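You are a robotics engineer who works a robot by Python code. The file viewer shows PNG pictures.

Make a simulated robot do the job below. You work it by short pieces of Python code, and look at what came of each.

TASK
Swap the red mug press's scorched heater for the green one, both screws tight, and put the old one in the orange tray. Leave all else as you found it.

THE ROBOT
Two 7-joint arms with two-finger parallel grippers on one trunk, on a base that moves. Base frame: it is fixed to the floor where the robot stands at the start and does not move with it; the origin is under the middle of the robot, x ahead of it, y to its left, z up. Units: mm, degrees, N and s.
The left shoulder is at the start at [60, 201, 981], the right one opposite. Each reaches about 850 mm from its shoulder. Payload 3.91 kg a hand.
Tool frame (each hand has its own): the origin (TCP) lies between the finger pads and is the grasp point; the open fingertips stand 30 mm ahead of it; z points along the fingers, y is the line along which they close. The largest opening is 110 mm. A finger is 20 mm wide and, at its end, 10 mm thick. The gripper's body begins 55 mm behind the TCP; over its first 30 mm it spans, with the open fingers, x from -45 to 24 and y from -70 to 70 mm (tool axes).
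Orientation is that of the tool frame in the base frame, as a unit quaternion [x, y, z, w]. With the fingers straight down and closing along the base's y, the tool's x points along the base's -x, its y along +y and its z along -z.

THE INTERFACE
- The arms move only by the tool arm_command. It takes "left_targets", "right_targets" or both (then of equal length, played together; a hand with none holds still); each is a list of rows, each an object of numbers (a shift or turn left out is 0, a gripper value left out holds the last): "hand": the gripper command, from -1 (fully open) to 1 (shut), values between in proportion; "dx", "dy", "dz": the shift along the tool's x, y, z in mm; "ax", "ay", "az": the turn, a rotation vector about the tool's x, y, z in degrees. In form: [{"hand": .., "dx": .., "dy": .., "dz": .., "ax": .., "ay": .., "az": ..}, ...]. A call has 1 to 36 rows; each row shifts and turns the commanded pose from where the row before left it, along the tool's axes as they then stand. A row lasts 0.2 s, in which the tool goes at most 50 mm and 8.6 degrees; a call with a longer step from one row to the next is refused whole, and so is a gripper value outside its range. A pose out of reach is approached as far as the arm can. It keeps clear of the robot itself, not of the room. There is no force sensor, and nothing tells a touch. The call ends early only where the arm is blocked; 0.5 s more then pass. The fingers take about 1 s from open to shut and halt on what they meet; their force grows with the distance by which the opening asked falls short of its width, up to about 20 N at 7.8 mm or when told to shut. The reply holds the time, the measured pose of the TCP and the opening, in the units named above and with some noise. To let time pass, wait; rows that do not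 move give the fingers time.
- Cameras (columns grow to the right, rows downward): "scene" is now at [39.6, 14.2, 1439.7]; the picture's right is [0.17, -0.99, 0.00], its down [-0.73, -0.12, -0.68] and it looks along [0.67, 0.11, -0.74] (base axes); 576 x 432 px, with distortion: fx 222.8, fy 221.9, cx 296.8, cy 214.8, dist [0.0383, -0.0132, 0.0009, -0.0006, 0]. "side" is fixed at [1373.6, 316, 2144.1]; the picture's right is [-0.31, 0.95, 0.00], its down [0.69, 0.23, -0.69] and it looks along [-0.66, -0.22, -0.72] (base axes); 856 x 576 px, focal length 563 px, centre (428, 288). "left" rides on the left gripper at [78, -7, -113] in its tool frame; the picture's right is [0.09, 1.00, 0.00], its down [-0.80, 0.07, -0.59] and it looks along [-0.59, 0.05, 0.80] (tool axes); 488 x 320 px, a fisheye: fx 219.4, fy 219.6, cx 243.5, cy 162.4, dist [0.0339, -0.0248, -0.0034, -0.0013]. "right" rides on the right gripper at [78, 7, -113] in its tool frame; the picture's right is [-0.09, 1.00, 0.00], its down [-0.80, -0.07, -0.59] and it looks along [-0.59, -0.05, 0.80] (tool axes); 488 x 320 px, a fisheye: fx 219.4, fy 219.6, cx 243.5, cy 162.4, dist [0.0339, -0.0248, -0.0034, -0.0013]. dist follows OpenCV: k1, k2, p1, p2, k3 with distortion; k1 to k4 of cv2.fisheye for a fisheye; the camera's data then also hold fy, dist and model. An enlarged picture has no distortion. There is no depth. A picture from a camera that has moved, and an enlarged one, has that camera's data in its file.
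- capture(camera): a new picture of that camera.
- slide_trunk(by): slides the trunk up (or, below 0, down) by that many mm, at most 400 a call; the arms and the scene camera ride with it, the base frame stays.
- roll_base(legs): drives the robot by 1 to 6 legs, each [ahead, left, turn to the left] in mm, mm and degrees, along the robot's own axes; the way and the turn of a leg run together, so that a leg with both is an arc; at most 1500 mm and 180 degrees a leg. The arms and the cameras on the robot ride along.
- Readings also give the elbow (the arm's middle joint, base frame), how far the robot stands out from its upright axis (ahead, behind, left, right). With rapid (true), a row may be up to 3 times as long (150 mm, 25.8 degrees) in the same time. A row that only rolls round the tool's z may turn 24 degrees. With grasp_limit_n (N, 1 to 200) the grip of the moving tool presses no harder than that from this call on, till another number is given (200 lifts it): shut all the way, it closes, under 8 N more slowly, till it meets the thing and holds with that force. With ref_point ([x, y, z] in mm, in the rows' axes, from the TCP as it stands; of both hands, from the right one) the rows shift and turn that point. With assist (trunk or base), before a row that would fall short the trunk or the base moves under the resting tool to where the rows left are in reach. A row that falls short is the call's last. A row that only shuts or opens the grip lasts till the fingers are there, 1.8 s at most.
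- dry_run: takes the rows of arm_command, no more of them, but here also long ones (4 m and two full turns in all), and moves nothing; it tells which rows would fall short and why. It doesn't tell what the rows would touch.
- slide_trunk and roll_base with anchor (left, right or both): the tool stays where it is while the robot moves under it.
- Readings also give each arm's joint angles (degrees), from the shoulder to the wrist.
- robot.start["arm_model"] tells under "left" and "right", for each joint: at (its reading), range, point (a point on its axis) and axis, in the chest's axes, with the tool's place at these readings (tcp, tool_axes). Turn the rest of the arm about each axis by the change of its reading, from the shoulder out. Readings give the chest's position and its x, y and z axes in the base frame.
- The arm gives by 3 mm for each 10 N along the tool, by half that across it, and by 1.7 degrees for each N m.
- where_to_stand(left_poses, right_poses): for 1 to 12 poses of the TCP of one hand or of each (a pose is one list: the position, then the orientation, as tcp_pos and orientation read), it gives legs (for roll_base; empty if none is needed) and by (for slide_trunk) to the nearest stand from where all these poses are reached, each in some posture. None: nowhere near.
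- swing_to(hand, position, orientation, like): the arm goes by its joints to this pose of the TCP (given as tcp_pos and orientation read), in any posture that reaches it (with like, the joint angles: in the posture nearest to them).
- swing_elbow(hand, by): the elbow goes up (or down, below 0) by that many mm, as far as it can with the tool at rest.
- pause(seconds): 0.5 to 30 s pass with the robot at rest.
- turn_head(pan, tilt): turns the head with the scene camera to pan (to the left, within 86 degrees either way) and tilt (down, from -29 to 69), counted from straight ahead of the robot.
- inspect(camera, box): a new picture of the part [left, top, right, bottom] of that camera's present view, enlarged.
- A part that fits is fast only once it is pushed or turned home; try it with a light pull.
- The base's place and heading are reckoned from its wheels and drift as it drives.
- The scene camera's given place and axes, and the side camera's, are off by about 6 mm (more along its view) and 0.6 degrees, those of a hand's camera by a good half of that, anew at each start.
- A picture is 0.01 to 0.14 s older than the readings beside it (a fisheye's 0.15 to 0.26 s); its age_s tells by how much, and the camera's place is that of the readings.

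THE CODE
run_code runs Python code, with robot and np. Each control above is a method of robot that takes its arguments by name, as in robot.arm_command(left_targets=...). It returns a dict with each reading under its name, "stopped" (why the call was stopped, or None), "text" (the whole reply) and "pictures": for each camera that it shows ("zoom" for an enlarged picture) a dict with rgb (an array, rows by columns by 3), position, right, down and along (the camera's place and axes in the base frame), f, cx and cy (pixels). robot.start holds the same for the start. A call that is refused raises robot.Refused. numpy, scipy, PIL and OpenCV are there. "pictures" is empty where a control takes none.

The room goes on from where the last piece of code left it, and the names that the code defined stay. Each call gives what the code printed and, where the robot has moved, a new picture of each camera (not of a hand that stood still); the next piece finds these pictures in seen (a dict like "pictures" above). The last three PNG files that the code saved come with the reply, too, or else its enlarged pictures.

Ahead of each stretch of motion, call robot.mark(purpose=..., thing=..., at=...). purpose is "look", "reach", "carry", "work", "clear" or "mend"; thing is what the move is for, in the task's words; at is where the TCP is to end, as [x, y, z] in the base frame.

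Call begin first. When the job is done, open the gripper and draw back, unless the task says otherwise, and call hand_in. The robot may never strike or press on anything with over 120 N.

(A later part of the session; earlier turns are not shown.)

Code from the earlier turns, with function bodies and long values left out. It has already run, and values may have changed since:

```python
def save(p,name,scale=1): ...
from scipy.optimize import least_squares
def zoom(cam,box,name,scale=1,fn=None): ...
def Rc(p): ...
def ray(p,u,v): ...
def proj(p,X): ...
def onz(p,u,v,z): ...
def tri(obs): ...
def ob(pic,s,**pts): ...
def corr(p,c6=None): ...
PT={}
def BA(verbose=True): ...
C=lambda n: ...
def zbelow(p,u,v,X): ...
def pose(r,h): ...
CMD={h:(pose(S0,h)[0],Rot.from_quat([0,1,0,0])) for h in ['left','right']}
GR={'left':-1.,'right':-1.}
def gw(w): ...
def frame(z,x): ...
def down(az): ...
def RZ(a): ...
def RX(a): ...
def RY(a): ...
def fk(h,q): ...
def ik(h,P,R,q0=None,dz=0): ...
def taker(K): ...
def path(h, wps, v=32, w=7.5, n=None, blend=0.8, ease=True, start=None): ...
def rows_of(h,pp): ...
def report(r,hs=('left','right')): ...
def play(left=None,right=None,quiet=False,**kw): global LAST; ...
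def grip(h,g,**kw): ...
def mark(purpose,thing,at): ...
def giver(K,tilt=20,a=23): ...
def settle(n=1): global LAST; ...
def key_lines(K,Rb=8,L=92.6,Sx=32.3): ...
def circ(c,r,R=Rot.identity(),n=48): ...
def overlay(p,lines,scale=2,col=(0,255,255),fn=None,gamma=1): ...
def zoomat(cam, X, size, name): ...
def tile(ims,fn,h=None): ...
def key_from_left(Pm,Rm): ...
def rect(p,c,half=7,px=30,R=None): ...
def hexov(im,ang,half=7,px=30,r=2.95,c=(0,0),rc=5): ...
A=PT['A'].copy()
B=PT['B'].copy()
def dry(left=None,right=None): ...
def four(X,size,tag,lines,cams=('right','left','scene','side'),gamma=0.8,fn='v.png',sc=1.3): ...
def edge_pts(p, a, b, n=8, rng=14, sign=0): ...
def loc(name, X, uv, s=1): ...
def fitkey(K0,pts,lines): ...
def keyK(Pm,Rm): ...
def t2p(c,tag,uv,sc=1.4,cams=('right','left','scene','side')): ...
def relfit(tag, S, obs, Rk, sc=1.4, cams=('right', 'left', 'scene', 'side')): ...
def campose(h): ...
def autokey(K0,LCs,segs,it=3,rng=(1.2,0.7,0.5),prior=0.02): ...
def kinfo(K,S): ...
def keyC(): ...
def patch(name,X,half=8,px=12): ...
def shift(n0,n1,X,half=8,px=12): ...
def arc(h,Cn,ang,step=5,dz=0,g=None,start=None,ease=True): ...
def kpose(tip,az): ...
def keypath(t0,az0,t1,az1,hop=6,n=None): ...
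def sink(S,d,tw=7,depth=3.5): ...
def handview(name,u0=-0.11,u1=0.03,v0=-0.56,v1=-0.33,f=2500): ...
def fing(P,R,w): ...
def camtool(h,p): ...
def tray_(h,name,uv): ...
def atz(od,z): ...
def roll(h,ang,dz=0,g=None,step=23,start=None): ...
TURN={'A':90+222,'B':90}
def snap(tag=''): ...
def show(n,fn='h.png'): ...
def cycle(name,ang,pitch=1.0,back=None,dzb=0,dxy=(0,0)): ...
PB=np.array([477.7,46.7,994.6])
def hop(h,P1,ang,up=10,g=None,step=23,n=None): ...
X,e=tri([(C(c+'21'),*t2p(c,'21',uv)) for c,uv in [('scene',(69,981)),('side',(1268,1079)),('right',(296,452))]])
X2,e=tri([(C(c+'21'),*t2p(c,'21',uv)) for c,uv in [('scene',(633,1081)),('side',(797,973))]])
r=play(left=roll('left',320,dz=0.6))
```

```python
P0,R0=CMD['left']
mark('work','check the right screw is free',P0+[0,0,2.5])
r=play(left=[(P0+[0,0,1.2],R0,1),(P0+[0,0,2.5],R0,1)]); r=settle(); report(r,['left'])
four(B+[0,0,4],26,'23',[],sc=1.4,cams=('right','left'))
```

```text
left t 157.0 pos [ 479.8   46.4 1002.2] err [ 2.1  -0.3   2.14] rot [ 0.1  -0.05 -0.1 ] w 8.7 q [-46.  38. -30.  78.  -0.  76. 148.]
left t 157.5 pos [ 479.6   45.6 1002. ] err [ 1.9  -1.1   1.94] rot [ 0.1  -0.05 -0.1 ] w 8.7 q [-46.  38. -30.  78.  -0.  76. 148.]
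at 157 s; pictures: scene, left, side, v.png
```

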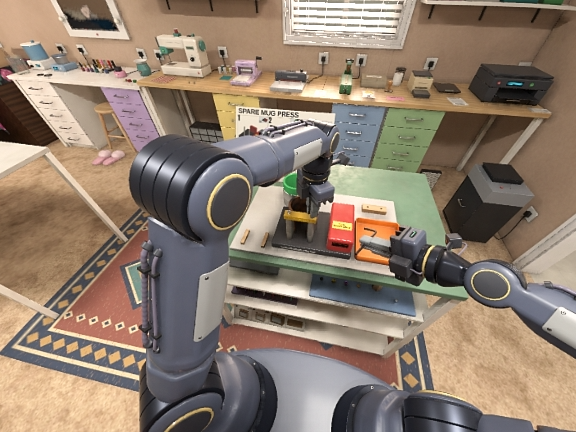

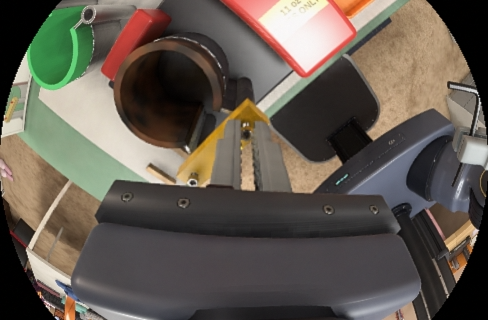

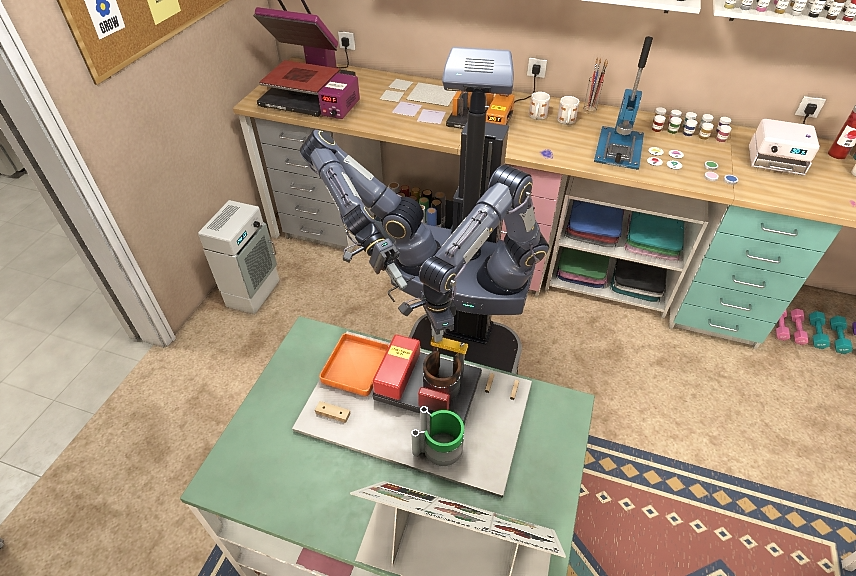

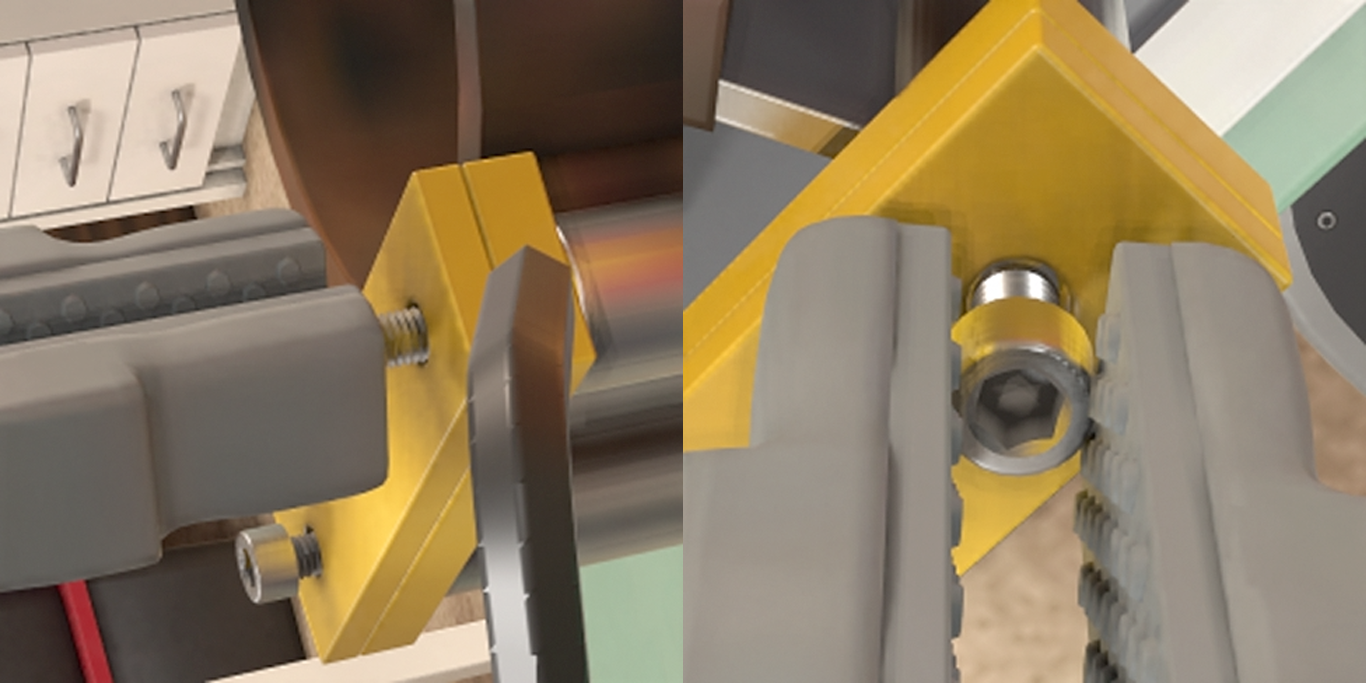

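```python
def fitcirc(pts_by_pic,z0):
    def f(x):
        res=[]
        for n,s,pts,k in pts_by_pic:
            for u,v in pts:
                X=onz(C(n),u/s,v/s,x[2]); res.append(np.hypot(X[0]-x[0],X[1]-x[1])-x[3+k])
        return np.array(res)
    X=onz(C(pts_by_pic[0][0]),*(np.array(pts_by_pic[0][2]).mean(0)/pts_by_pic[0][1]),z0)
    s=least_squares(f,[X[0],X[1],z0,48,41]); print(s.x,np.abs(s.fun).max()); return s.x
go=fitcirc([('d_green',1.3,[(590,188),(720,238),(781,350),(720,480),(590,524),(470,485),(520,200)],0),('d_green',1.3,[(590,212),(754,350),(700,462),(590,498),(490,465)],1),
 ('s_green',1.8,[(365,145),(146,275),(200,370),(350,422),(480,400),(250,165)],0),('s_green',1.8,[(365,167),(177,275),(350,398),(470,378)],1)],914)
oo=fitcirc([('zd',1.4,[(225,365),(562,370),(390,498),(290,468),(490,468)],0),('zd',1.4,[(249,365),(538,370),(390,477)],1),('zs',1.6,[(450,116),(274,230),(624,245),(340,146),(560,148)],0),('zs',1.6,[(450,133),(299,232),(598,245)],1)],946)
print('sleeves',PT['g_near'],PT['g_far'])
print('base top',onz(C('zs'),284/1.6,618/1.6,835),zbelow(C('zs'),284/1.6,637/1.6,A+[-9,-2,0]))
print('red block',tri([(C('zd'),455/1.4,628/1.4),(C('zs'),608/1.6,0+163/1.6)]))
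for n,uv in [('a',(210,560)),('b',(458,628)),('c',(440,678)),('d',(187,608))]: print(n,onz(C('zd'),uv[0]/1.4,uv[1]/1.4,910))
print('tray',[tri([(C('s_tray'),a[0]/1.8,a[1]/1.8),(C('d_tray'),b[0]/1.3,b[1]/1.3)]) for a,b in [((408,245),(636,428)),((765,295),(330,340)),((815,630),(487,58))]], onz(C('s_tray'),405/1.8,565/1.8,838))
print('mat',[onz(C('z2'),u,v,815.5) for u,v in [(806,206),(722,565),(0,372),(178,42)]])
print('base',[onz(C('z2'),u,v,835) for u,v in [(637,167),(582,340),(268,255)]])
```

```text
[696.58 132.97 914.06  48.54  41.26] 1.0995311659496778
[540.67  79.62 944.33  48.32  41.63] 1.2884628718779965
sleeves [663.03  71.09 914.14] [730.51  71.35 913.87]
base top [483.81 116.05 835.  ] [470.36 113.18 844.07]
red block (array([605.28,  79.26, 912.  ]), array([38.45, 38.45]))
a [601.28  43.9  910.  ]
b [601.2 118.3 910. ]
c [618.61 118.19 910.  ]
d [618.69  42.81 910.  ]
tray [(array([ 614.31, -107.22,  842.86]), array([0.36, 0.36])), (array([ 613.07, -249.53,  842.56]), array([1.44, 1.44])), (array([ 452.28, -247.31,  843.52]), array([0.46, 0.46]))] [ 456.97 -106.12  838.  ]
mat [array([425.47, 309.11, 815.5 ]), array([748.21, 310.14, 815.5 ]), array([ 769.46, -253.79,  815.5 ]), array([ 425.33, -256.02,  815.5 ])]
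base [array([444.46, 168.68, 835.  ]), array([614.92, 168.51, 835.  ]), array([618.42, -90.39, 835.  ])]
at 157 s; pictures: none, as the robot has not moved
```

```python
P0,R0=CMD['left']
mark('clear','right screw',P0+[0,0,-3])
r=play(left=[(P0+[0,0,-1.5],R0,1),(P0+[0,0,-3],R0,1)],quiet=True)
r=grip('left',gw(22),quiet=True)
M=(A+B)/2; OFF=np.array([1.0,-0.2,0.0])
Pbar=np.array([M[0],M[1],979.3])-OFF; Rbar=down(269.3)
P0,R0=CMD['left']
pp=path('left',[(P0+[0,3,11],RZ(-8)*R0,gw(32),7),(Pbar+[0,-4,26],Rbar,gw(36),12),(Pbar,Rbar,gw(36),9)],blend=0.5)
mark('reach','yellow bar',Pbar)
r=play(left=pp); r=settle(); report(r,['left'])
four(M+[0,0,-6],70,'24',[],sc=1.4)
```

```text
left t 161.6 pos [479.   79.1 980.8] err [ 0.88 -1.54  1.5 ] rot [ 0.    0.32 -0.11] w 35.5 q [-38.  35. -23.  82.  -6.  72. 110.]
left t 162.1 pos [479.1  79.  981.1] err [ 0.98 -1.64  1.8 ] rot [ 0.    0.32 -0.11] w 35.5 q [-38.  35. -23.  82.  -6.  72. 110.]
at 162 s; pictures: scene, left, side, v.png
```

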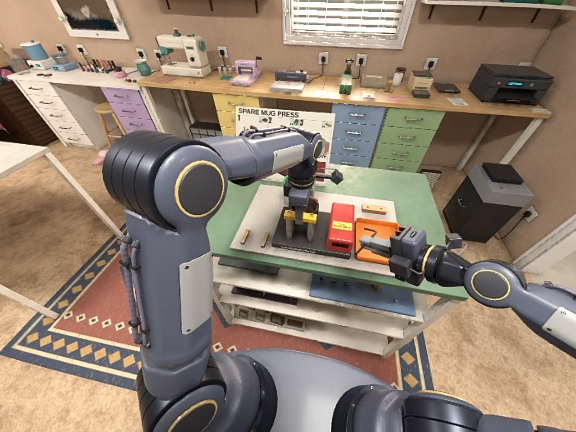

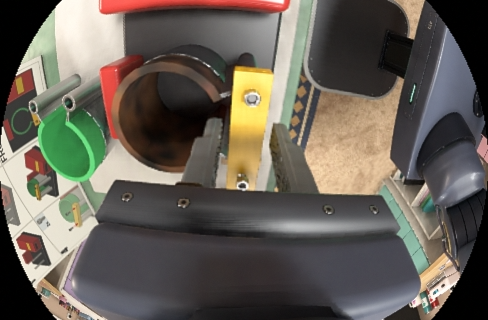

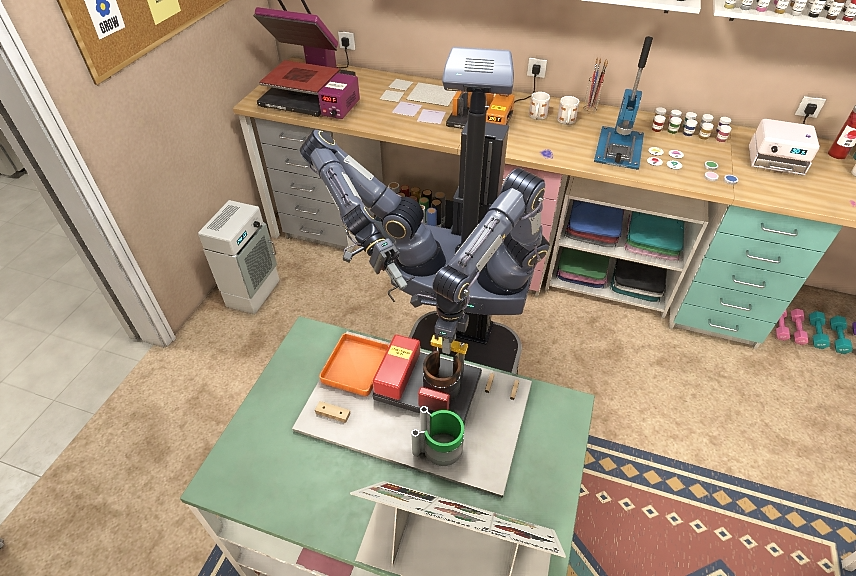

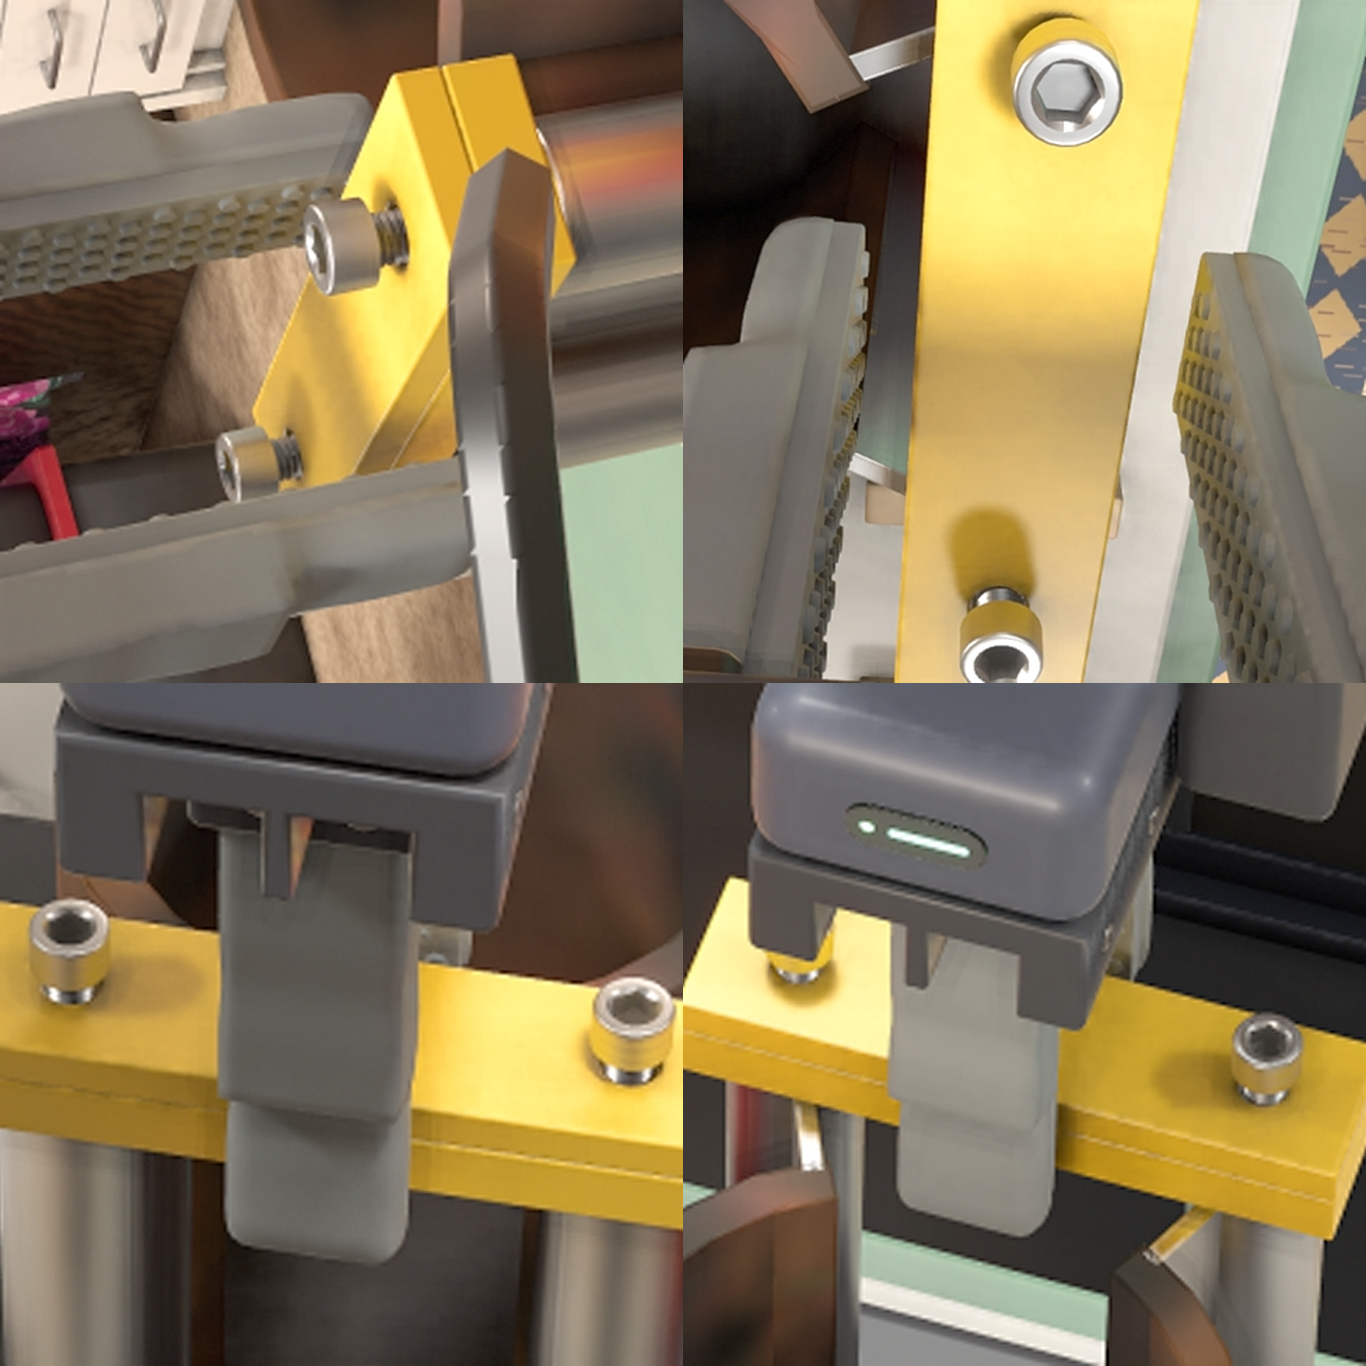

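```python
r=grip('left',1.0)
BARPOSE=CMD['left']; P0,R0=CMD['left']
mark('carry','yellow bar',P0+[0,0,20])
r=play(left=[(P0+[0,0,z],R0,1) for z in (1,3,5.5,8,11,15,18,20)]); r=settle(); report(r,['left'])
four(M+[0,0,0],80,'25',[],sc=1.4)
```

```text
left t 163.1 pos [480.   80.3 980.1] err [ 1.88 -0.34  0.8 ] rot [ 0.08  0.24 -0.11] w 23.6 q [-38.  35. -23.  82.  -6.  72. 110.]
left t 165.0 pos [ 480.4   81.  1001.7] err [2.28 0.36 2.4 ] rot [ 0.    0.16 -0.11] w 23.6 q [-38.  34. -23.  80.  -6.  75. 110.]
left t 165.5 pos [ 480.3   81.1 1001.5] err [2.18 0.46 2.2 ] rot [ 0.    0.16 -0.11] w 23.6 q [-38.  34. -23.  80.  -6.  75. 110.]
at 166 s; pictures: scene, left, side, v.png
```

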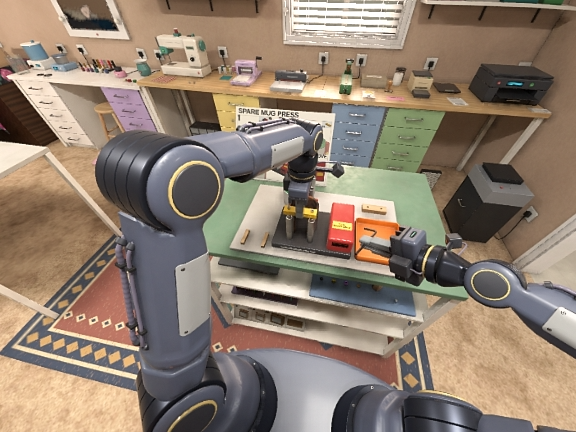

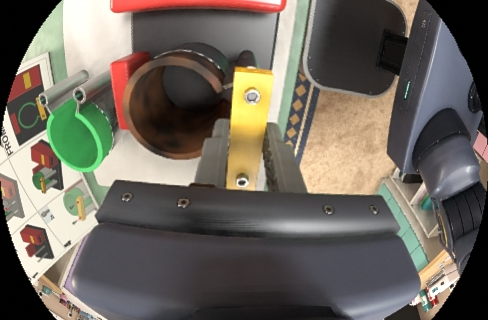

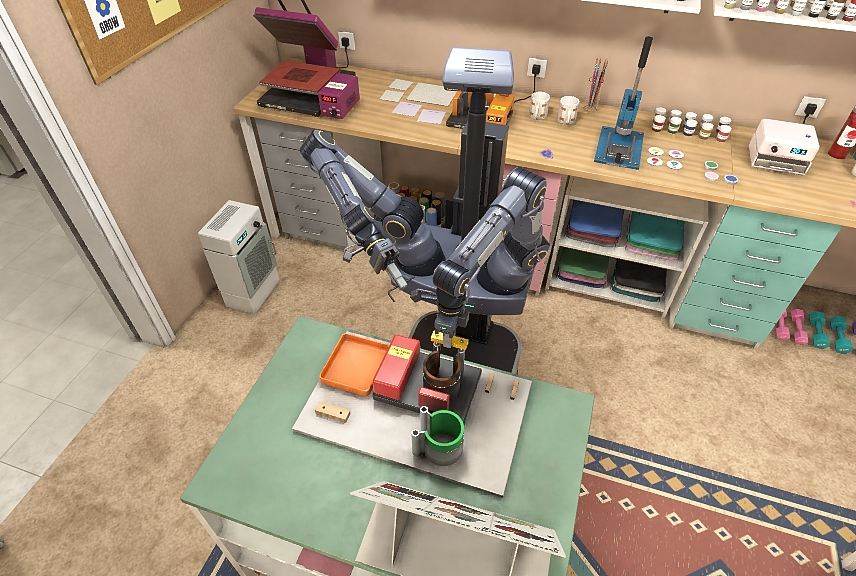

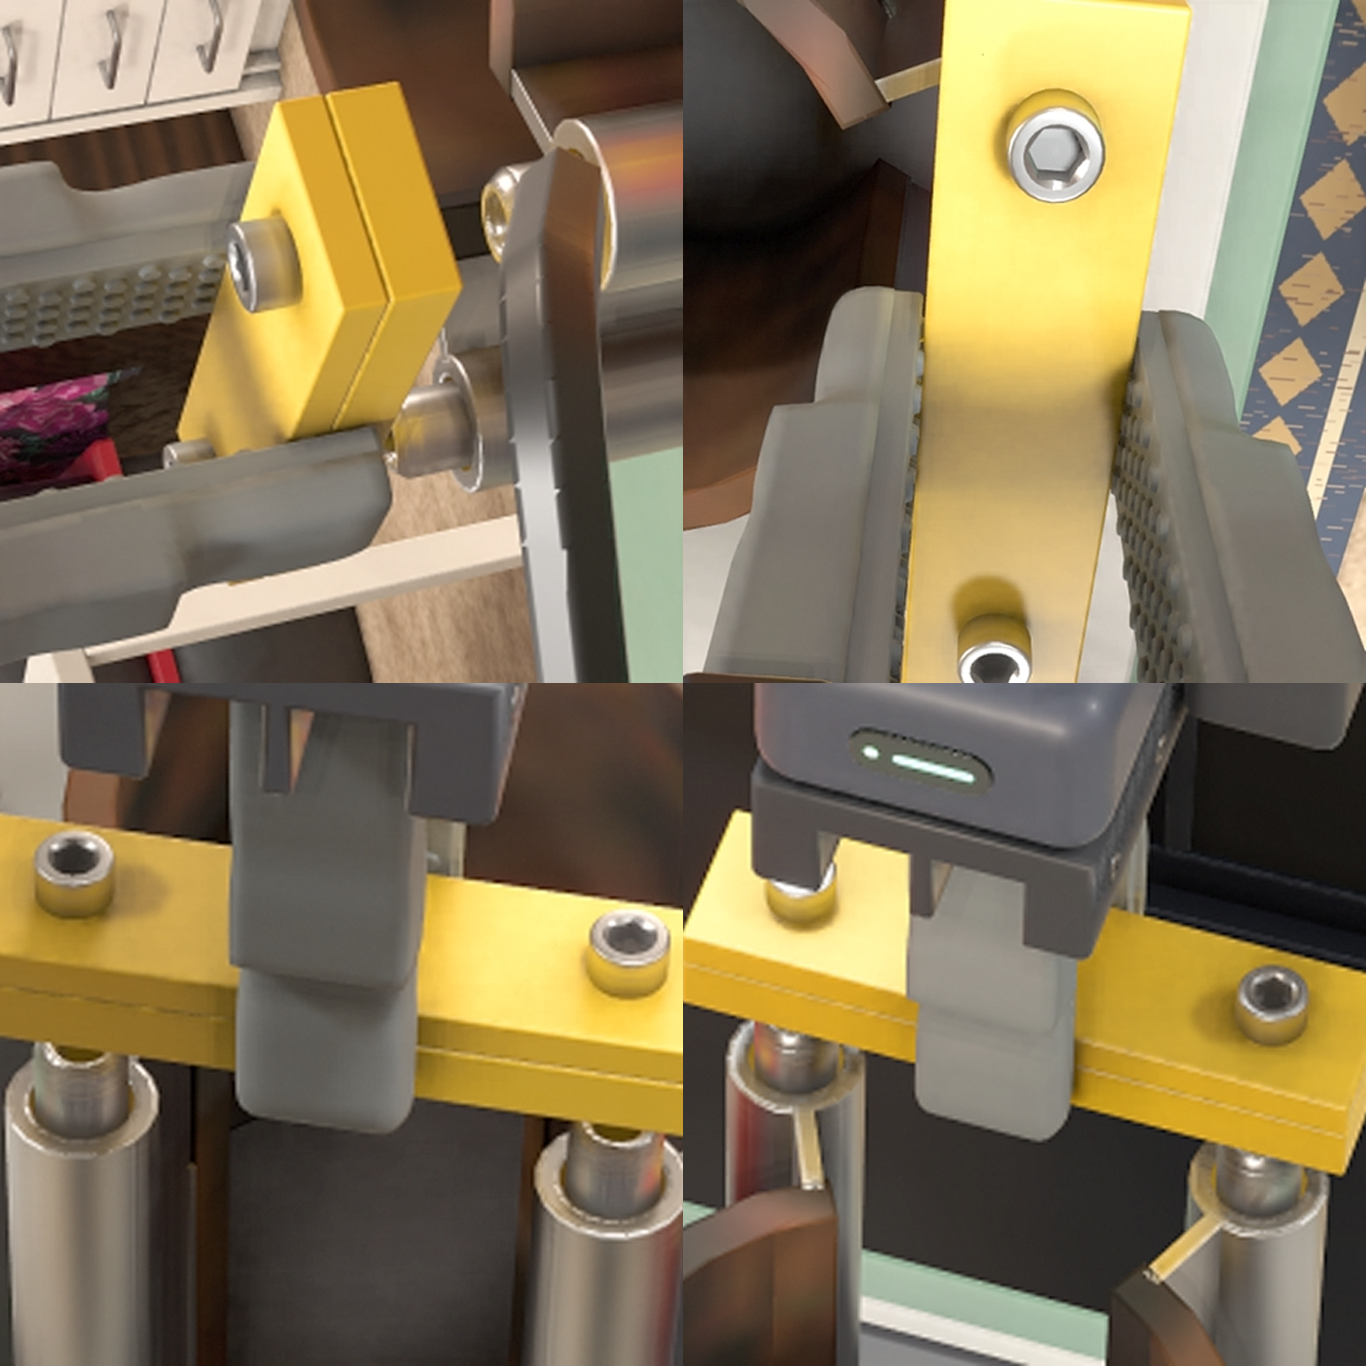

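```python
P0,R0=CMD['left']; Pset=np.array([575,240,849.3]); Rset=down(179.3)
pp=path('left',[(P0+[10,25,6],RZ(-10)*R0,1,16),(Pset+[-8,-12,130],RZ(12)*Rset,1,22),(Pset+[0,0,25],Rset,1,26),(Pset,Rset,1,9)],w=7)
if dry(pp):
    mark('carry','yellow bar',Pset)
    r=play(left=pp); r=settle(); report(r,['left'])
    four(Pset+[0,0,-28],110,'26',[],sc=1.4,cams=('scene','side'))
```

```text
every row is in reach
left t 169.8 pos [577.4 239.1 851.2] err [ 2.4 -0.9  1.9] rot [ 0.    0.11 -0.22] w 23.6 q [ -3.  48.  -8.  70. -16.  62.   5.]
left t 170.3 pos [577.4 239.1 851.6] err [ 2.4 -0.9  2.3] rot [ 0.    0.11 -0.1 ] w 23.6 q [ -3.  48.  -8.  70. -16.  62.   5.]
at 170 s; pictures: scene, left, side, v.png
```

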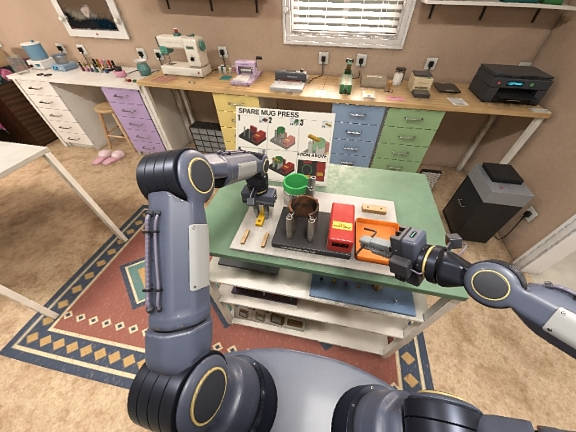

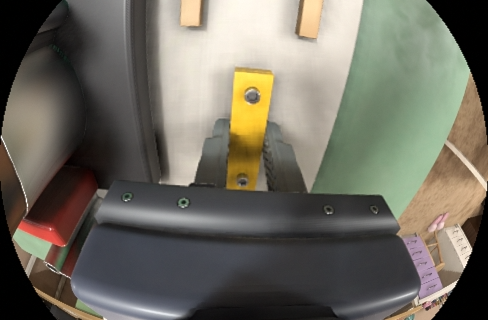

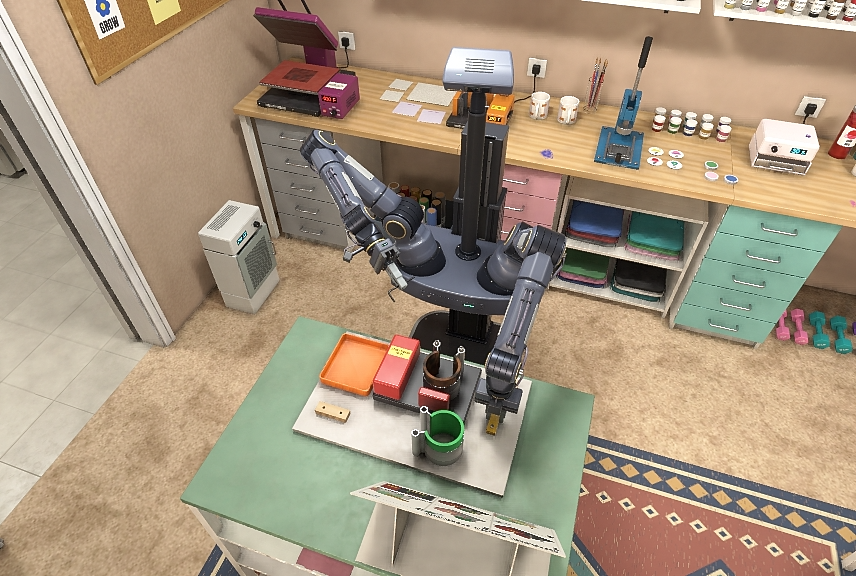

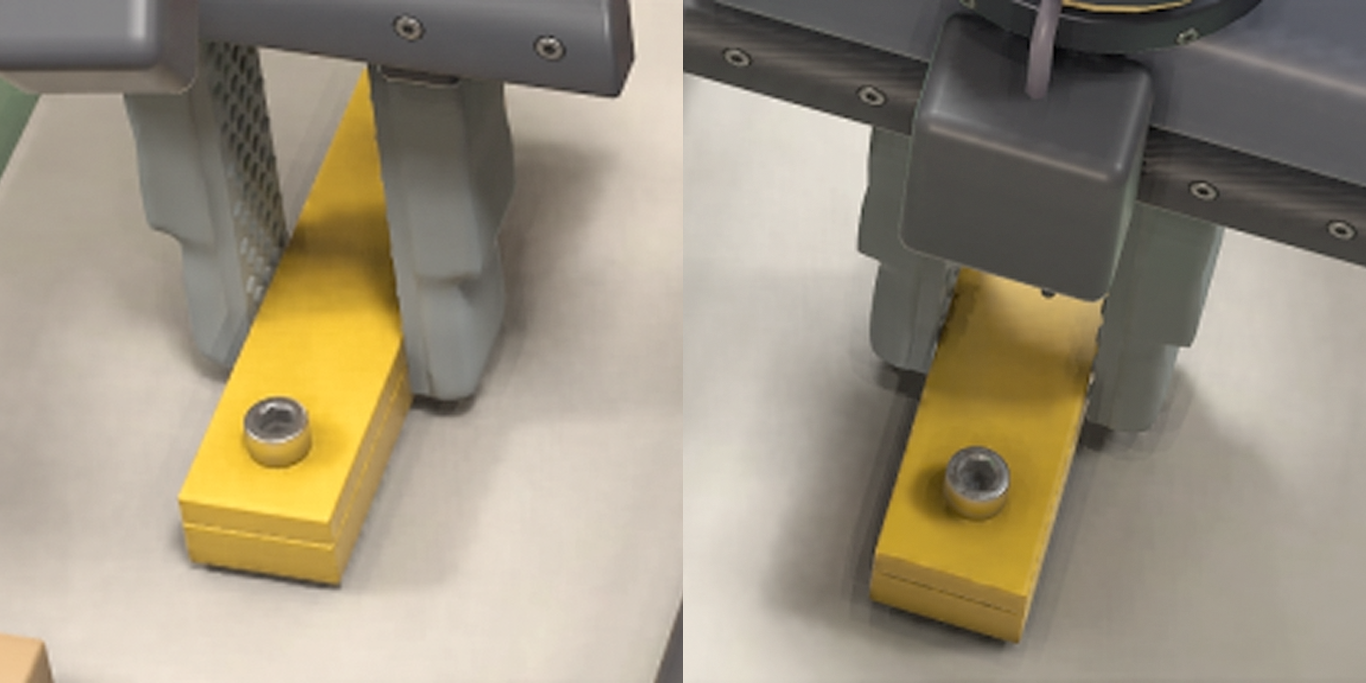

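```python
o1,d1=ray(C('scene26'),*t2p('scene','26',(277,420),cams=('scene','side')));o2,d2=ray(C('side26'),*t2p('side','26',(977,472),cams=('scene','side')))
o2=o2+Rset.apply([68,0,0]); Aa=sum(np.eye(3)-np.outer(d,d) for d in (d1,d2)); X=np.linalg.solve(Aa,sum((np.eye(3)-np.outer(d,d))@o for o,d in((o1,d1),(o2,d2)))); print(X,'gap',X[2]-20-816)
dn=float(np.clip(X[2]-20-816+0.5,1,3.5))
P0,R0=CMD['left']
r=play(left=[(P0+[0,0,-dn/2],R0,1),(P0+[0,0,-dn],R0,1)],quiet=True); BARSET=CMD['left']
mark('clear','yellow bar',P0+[0,0,40])
r=grip('left',gw(36),quiet=True)
OFF=np.array([1.7,-0.4,1.5])
HC=np.array([540.8,79.7,945.]); Ph=HC+RZ(-0.7).apply([0,44.9,-7])-OFF; Rh=down(179.3)
P0,R0=CMD['left']
pp=path('left',[(P0+[0,0,35],R0,gw(36),16),(P0+[-8,-25,135],R0,gw(30),30),(Ph+[0,8,62],Rh,gw(28),26),(Ph+[0,0,42],Rh,gw(28),14),(Ph,Rh,gw(24),14)],blend=0.7)
mark('reach','scorched heater',Ph)
r=play(left=pp); r=settle(); report(r,['left'])
four(Ph,110,'27',[],sc=1.4)
```

```text
[541.94 239.3  837.01] gap 1.0109454630514847
left t 175.6 pos [540.1 124.5 937.3] err [ 0.45 -0.5   0.8 ] rot [ 0.23  0.34 -0.1 ] w 24.6 q [-18.  42.  -6.  74. -16.  71.  19.]
left t 176.1 pos [540.5 124.3 937.5] err [ 0.85 -0.7   1.  ] rot [ 0.23  0.23 -0.1 ] w 24.6 q [-18.  42.  -6.  74. -16.  71.  19.]
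at 176 s; pictures: scene, left, side, v.png
```

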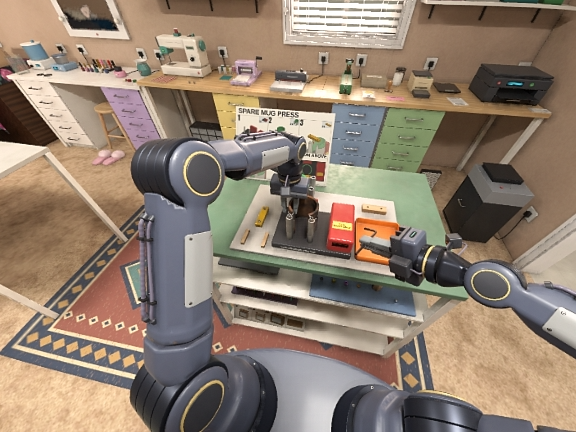

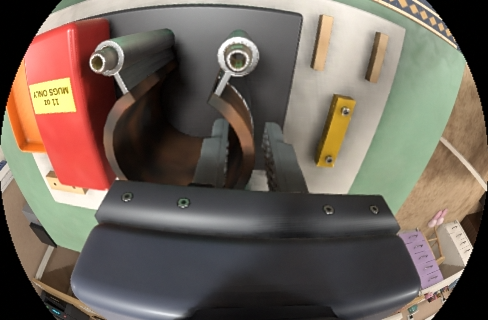

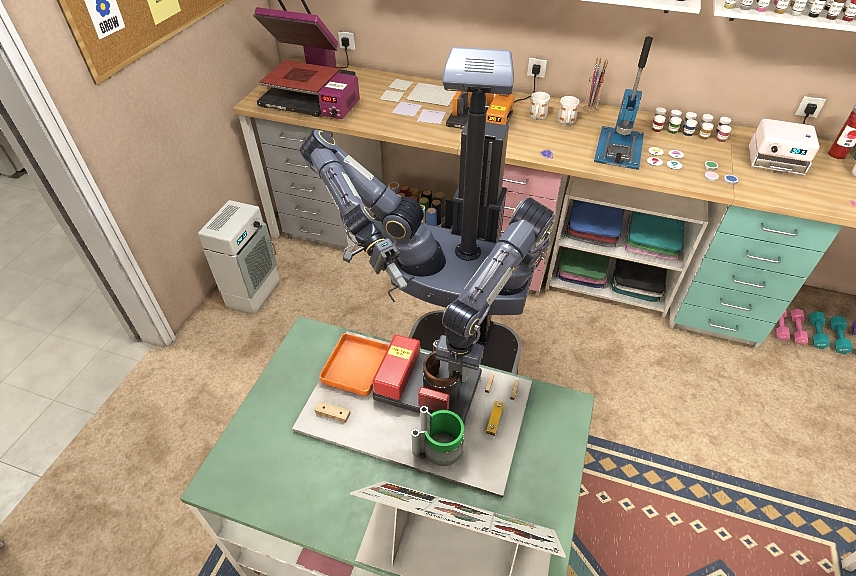

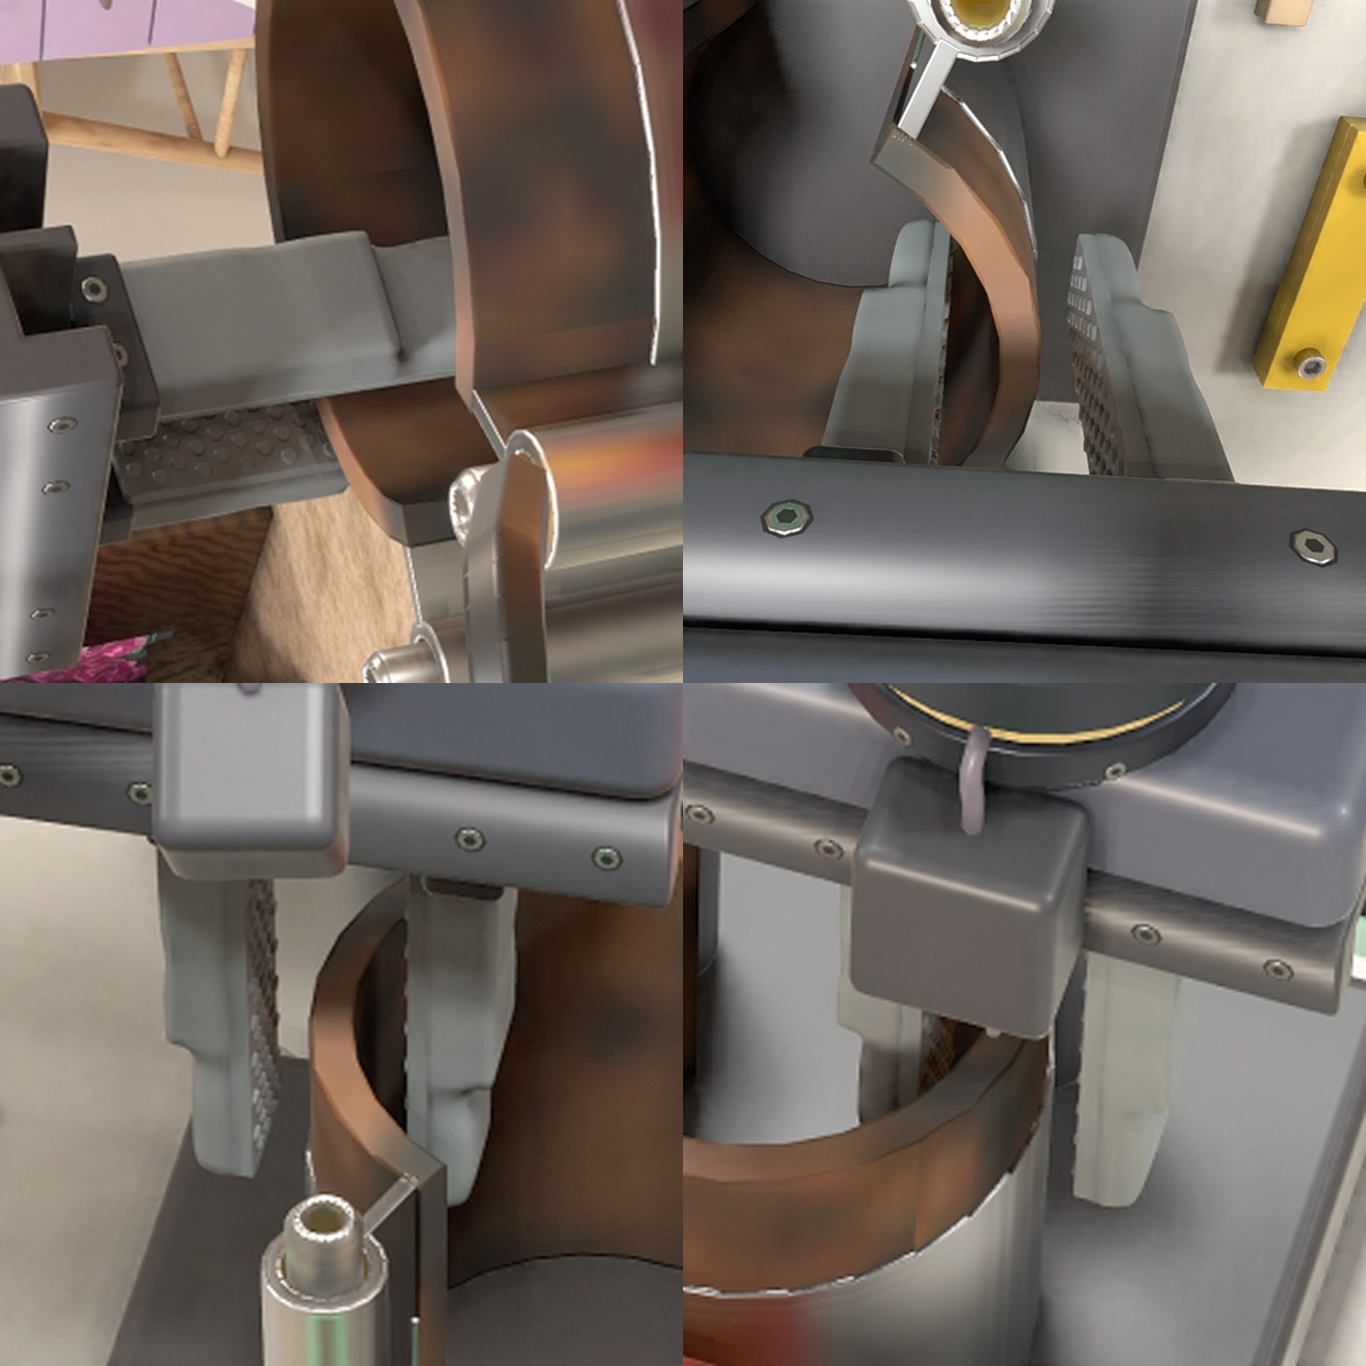

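```python
zoom('left',[80,20,270,110],'posts',2)
P0,R0=CMD['left']
r=play(left=[(P0+[0,0.7,0],R0,gw(16))],quiet=True)
r=grip('left',1.0); HPOSE=CMD['left']; P0,R0=CMD['left']
mark('carry','scorched heater',P0+[0,0,124])
r=play(left=path('left',[(P0+[0,0,45],R0,1)],v=9)); r=settle(); report(r,['left'])
four(np.array([500,80,925.]),190,'28',[],sc=1.4)
```

```text
left t 177.6 pos [540.5 124.5 937.9] err [ 0.85 -1.2   1.4 ] rot [ 0.   0.  -0.1] w 8.5 q [-18.  41.  -6.  74. -16.  71.  19.]
left t 179.3 pos [540.7 123.9 984.3] err [ 1.05 -1.8   2.8 ] rot [ 0.23 -0.12 -0.1 ] w 8.5 q [-19.  39.  -6.  69. -16.  78.  18.]
left t 179.8 pos [540.7 124.  984.3] err [ 1.05 -1.7   2.8 ] rot [0.12 0.23 0.01] w 8.5 q [-19.  40.  -6.  69. -16.  78.  18.]
at 180 s; pictures: scene, left, side, posts.png, v.png
```

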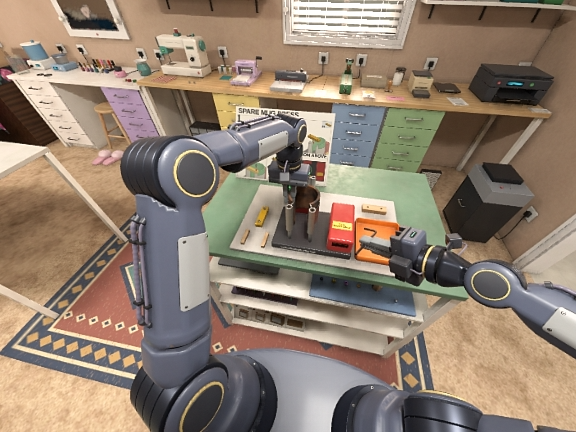

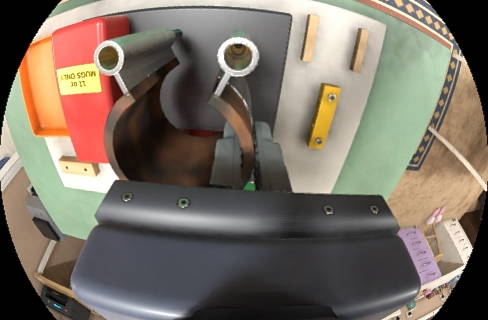

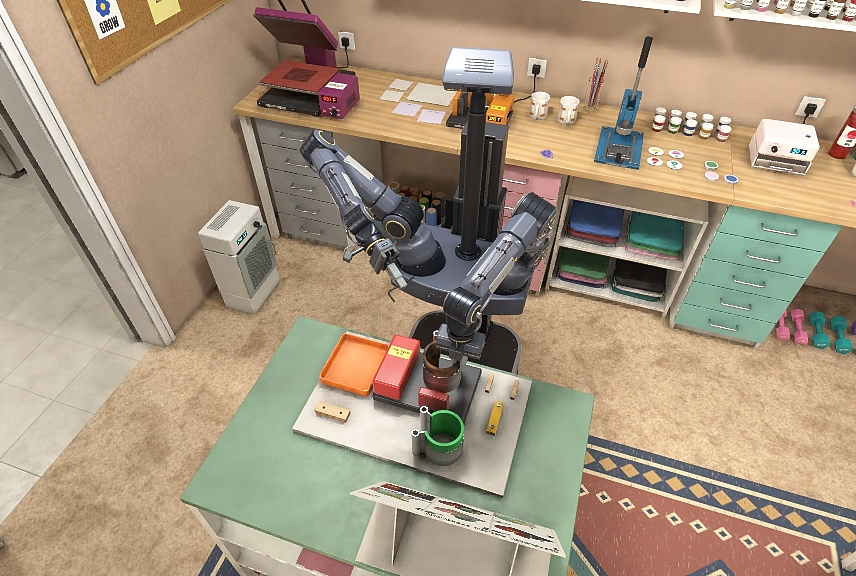

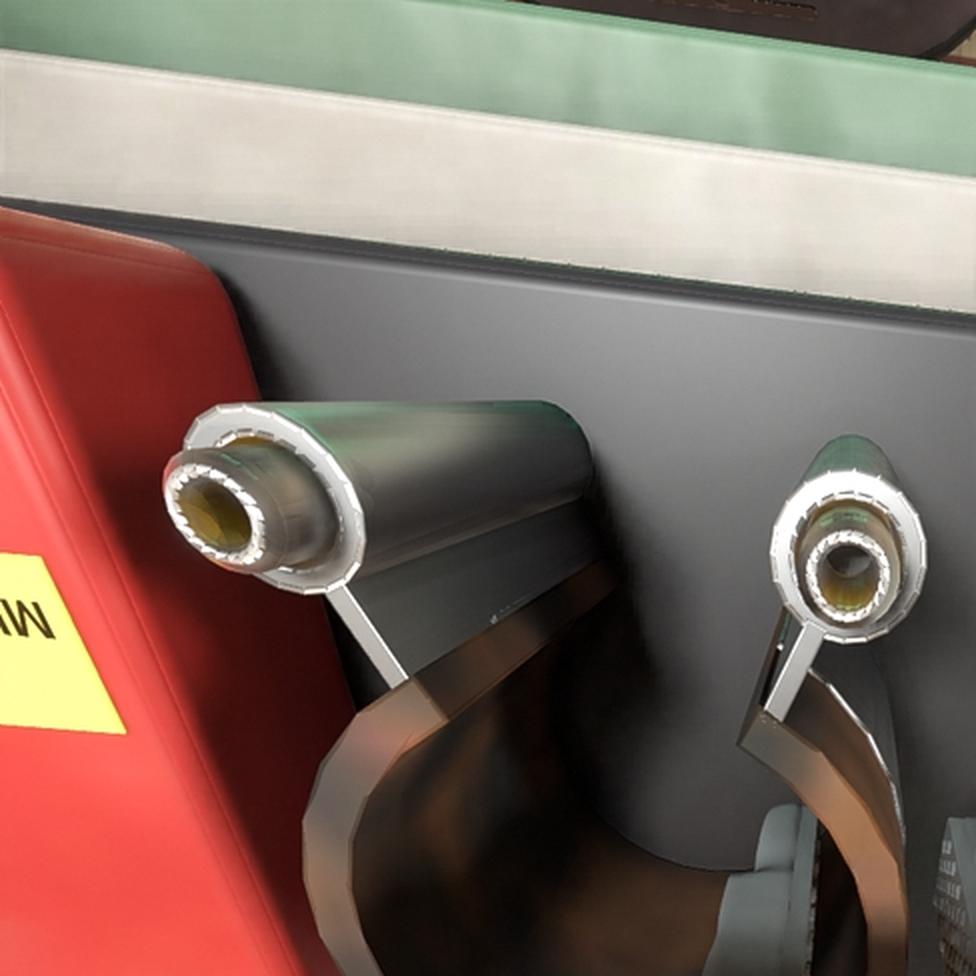

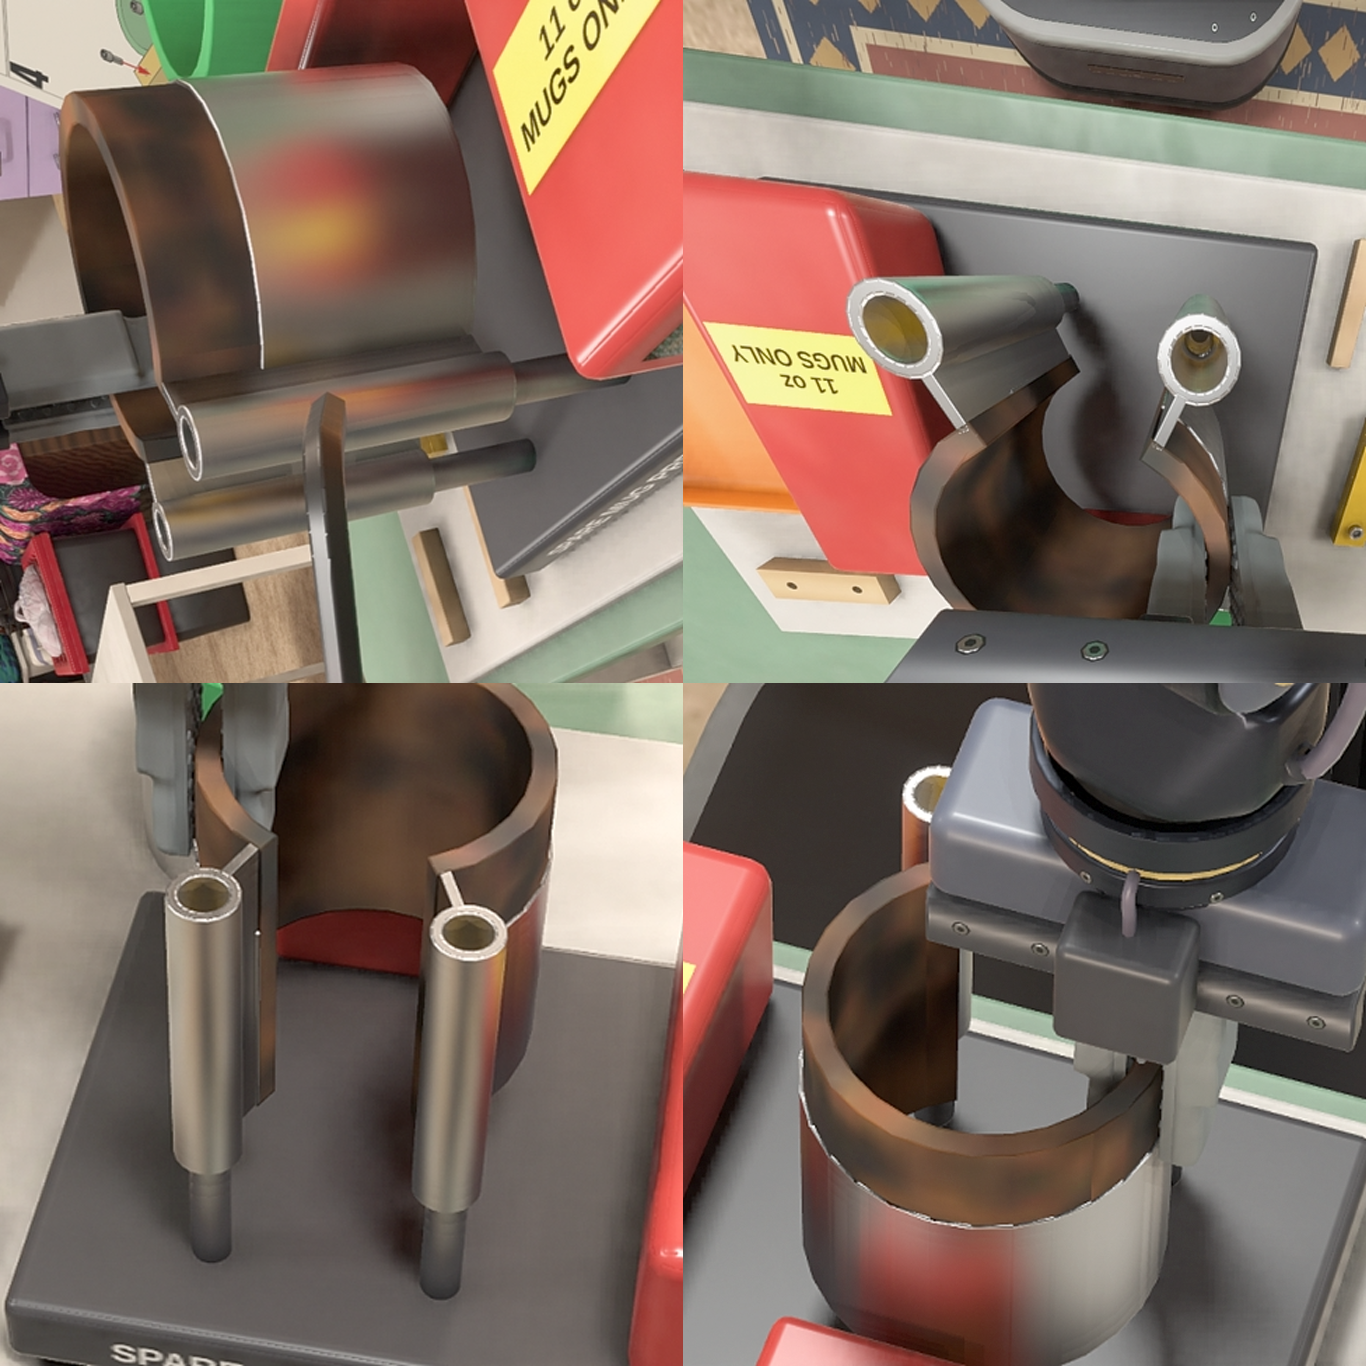

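```python
P0,R0=CMD['left']; top=HPOSE[0]+[0,0,128]; Pt=np.array([542.5,-132.5,912.5])
pp=path('left',[(top+[0,0,-8],R0,1,16),(top+[0,-14,4],R0,1,14),(np.array([542,-105,1045.]),R0,1,26),(Pt+[0,0,95],R0,1,24),(Pt+[0,0,20],R0,1,20),(Pt,R0,1,8)],blend=0.5)
for p in pp: print(p[0],end=' ')
if dry(pp):
    mark('carry','scorched heater to the orange tray',Pt)
    r=play(left=pp); r=settle(); report(r,['left'])
    four(np.array([535,-178,860.]),200,'29',[],sc=1.4,cams=('scene','side'))
```

```text
[539.65 125.7  988.39] [ 539.65  125.7  1001.4 ] [ 539.65  125.7  1016.7 ] [ 539.65  125.7  1032.01] [ 539.65  125.7  1047.32] [ 539.65  121.49 1059.9 ] [ 539.69  109.16 1066.9 ] [ 539.92   86.4  1065.76] [ 540.19   61.67 1063.08] [ 540.46   36.95 1060.39] [ 540.73   12.22 1057.71] [ 541.    -12.5  1055.03] [ 541.26  -37.23 1052.35] [ 541.53  -61.95 1049.67] [ 541.8   -86.68 1046.99] [ 542.06 -108.02 1039.5 ] [ 542.31 -122.09 1021.69] [ 542.49 -131.78 1003.  ] [ 542.5 -132.5  983.9] [ 542.5  -132.5   964.77] [ 542.5  -132.5   945.64] [ 542.5  -132.5   930.47] [ 542.5  -132.5   922.45] [ 542.5  -132.5   915.94] [ 542.5 -132.5  912.5] every row is in reach
left t 185.3 pos [ 541.9 -131.2  913.1] err [-0.6  1.3  0.6] rot [ 0.34 -0.   -0.1 ] w 8.4 q [-37.  69.  -3.  41. -13.  82.  38.]
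left t 185.8 pos [ 541.7 -131.4  913.1] err [-0.8  1.1  0.6] rot [ 0.34 -0.   -0.1 ] w 8.4 q [-37.  69.  -3.  41. -13.  82.  38.]
at 186 s; pictures: scene, left, side, v.png
```

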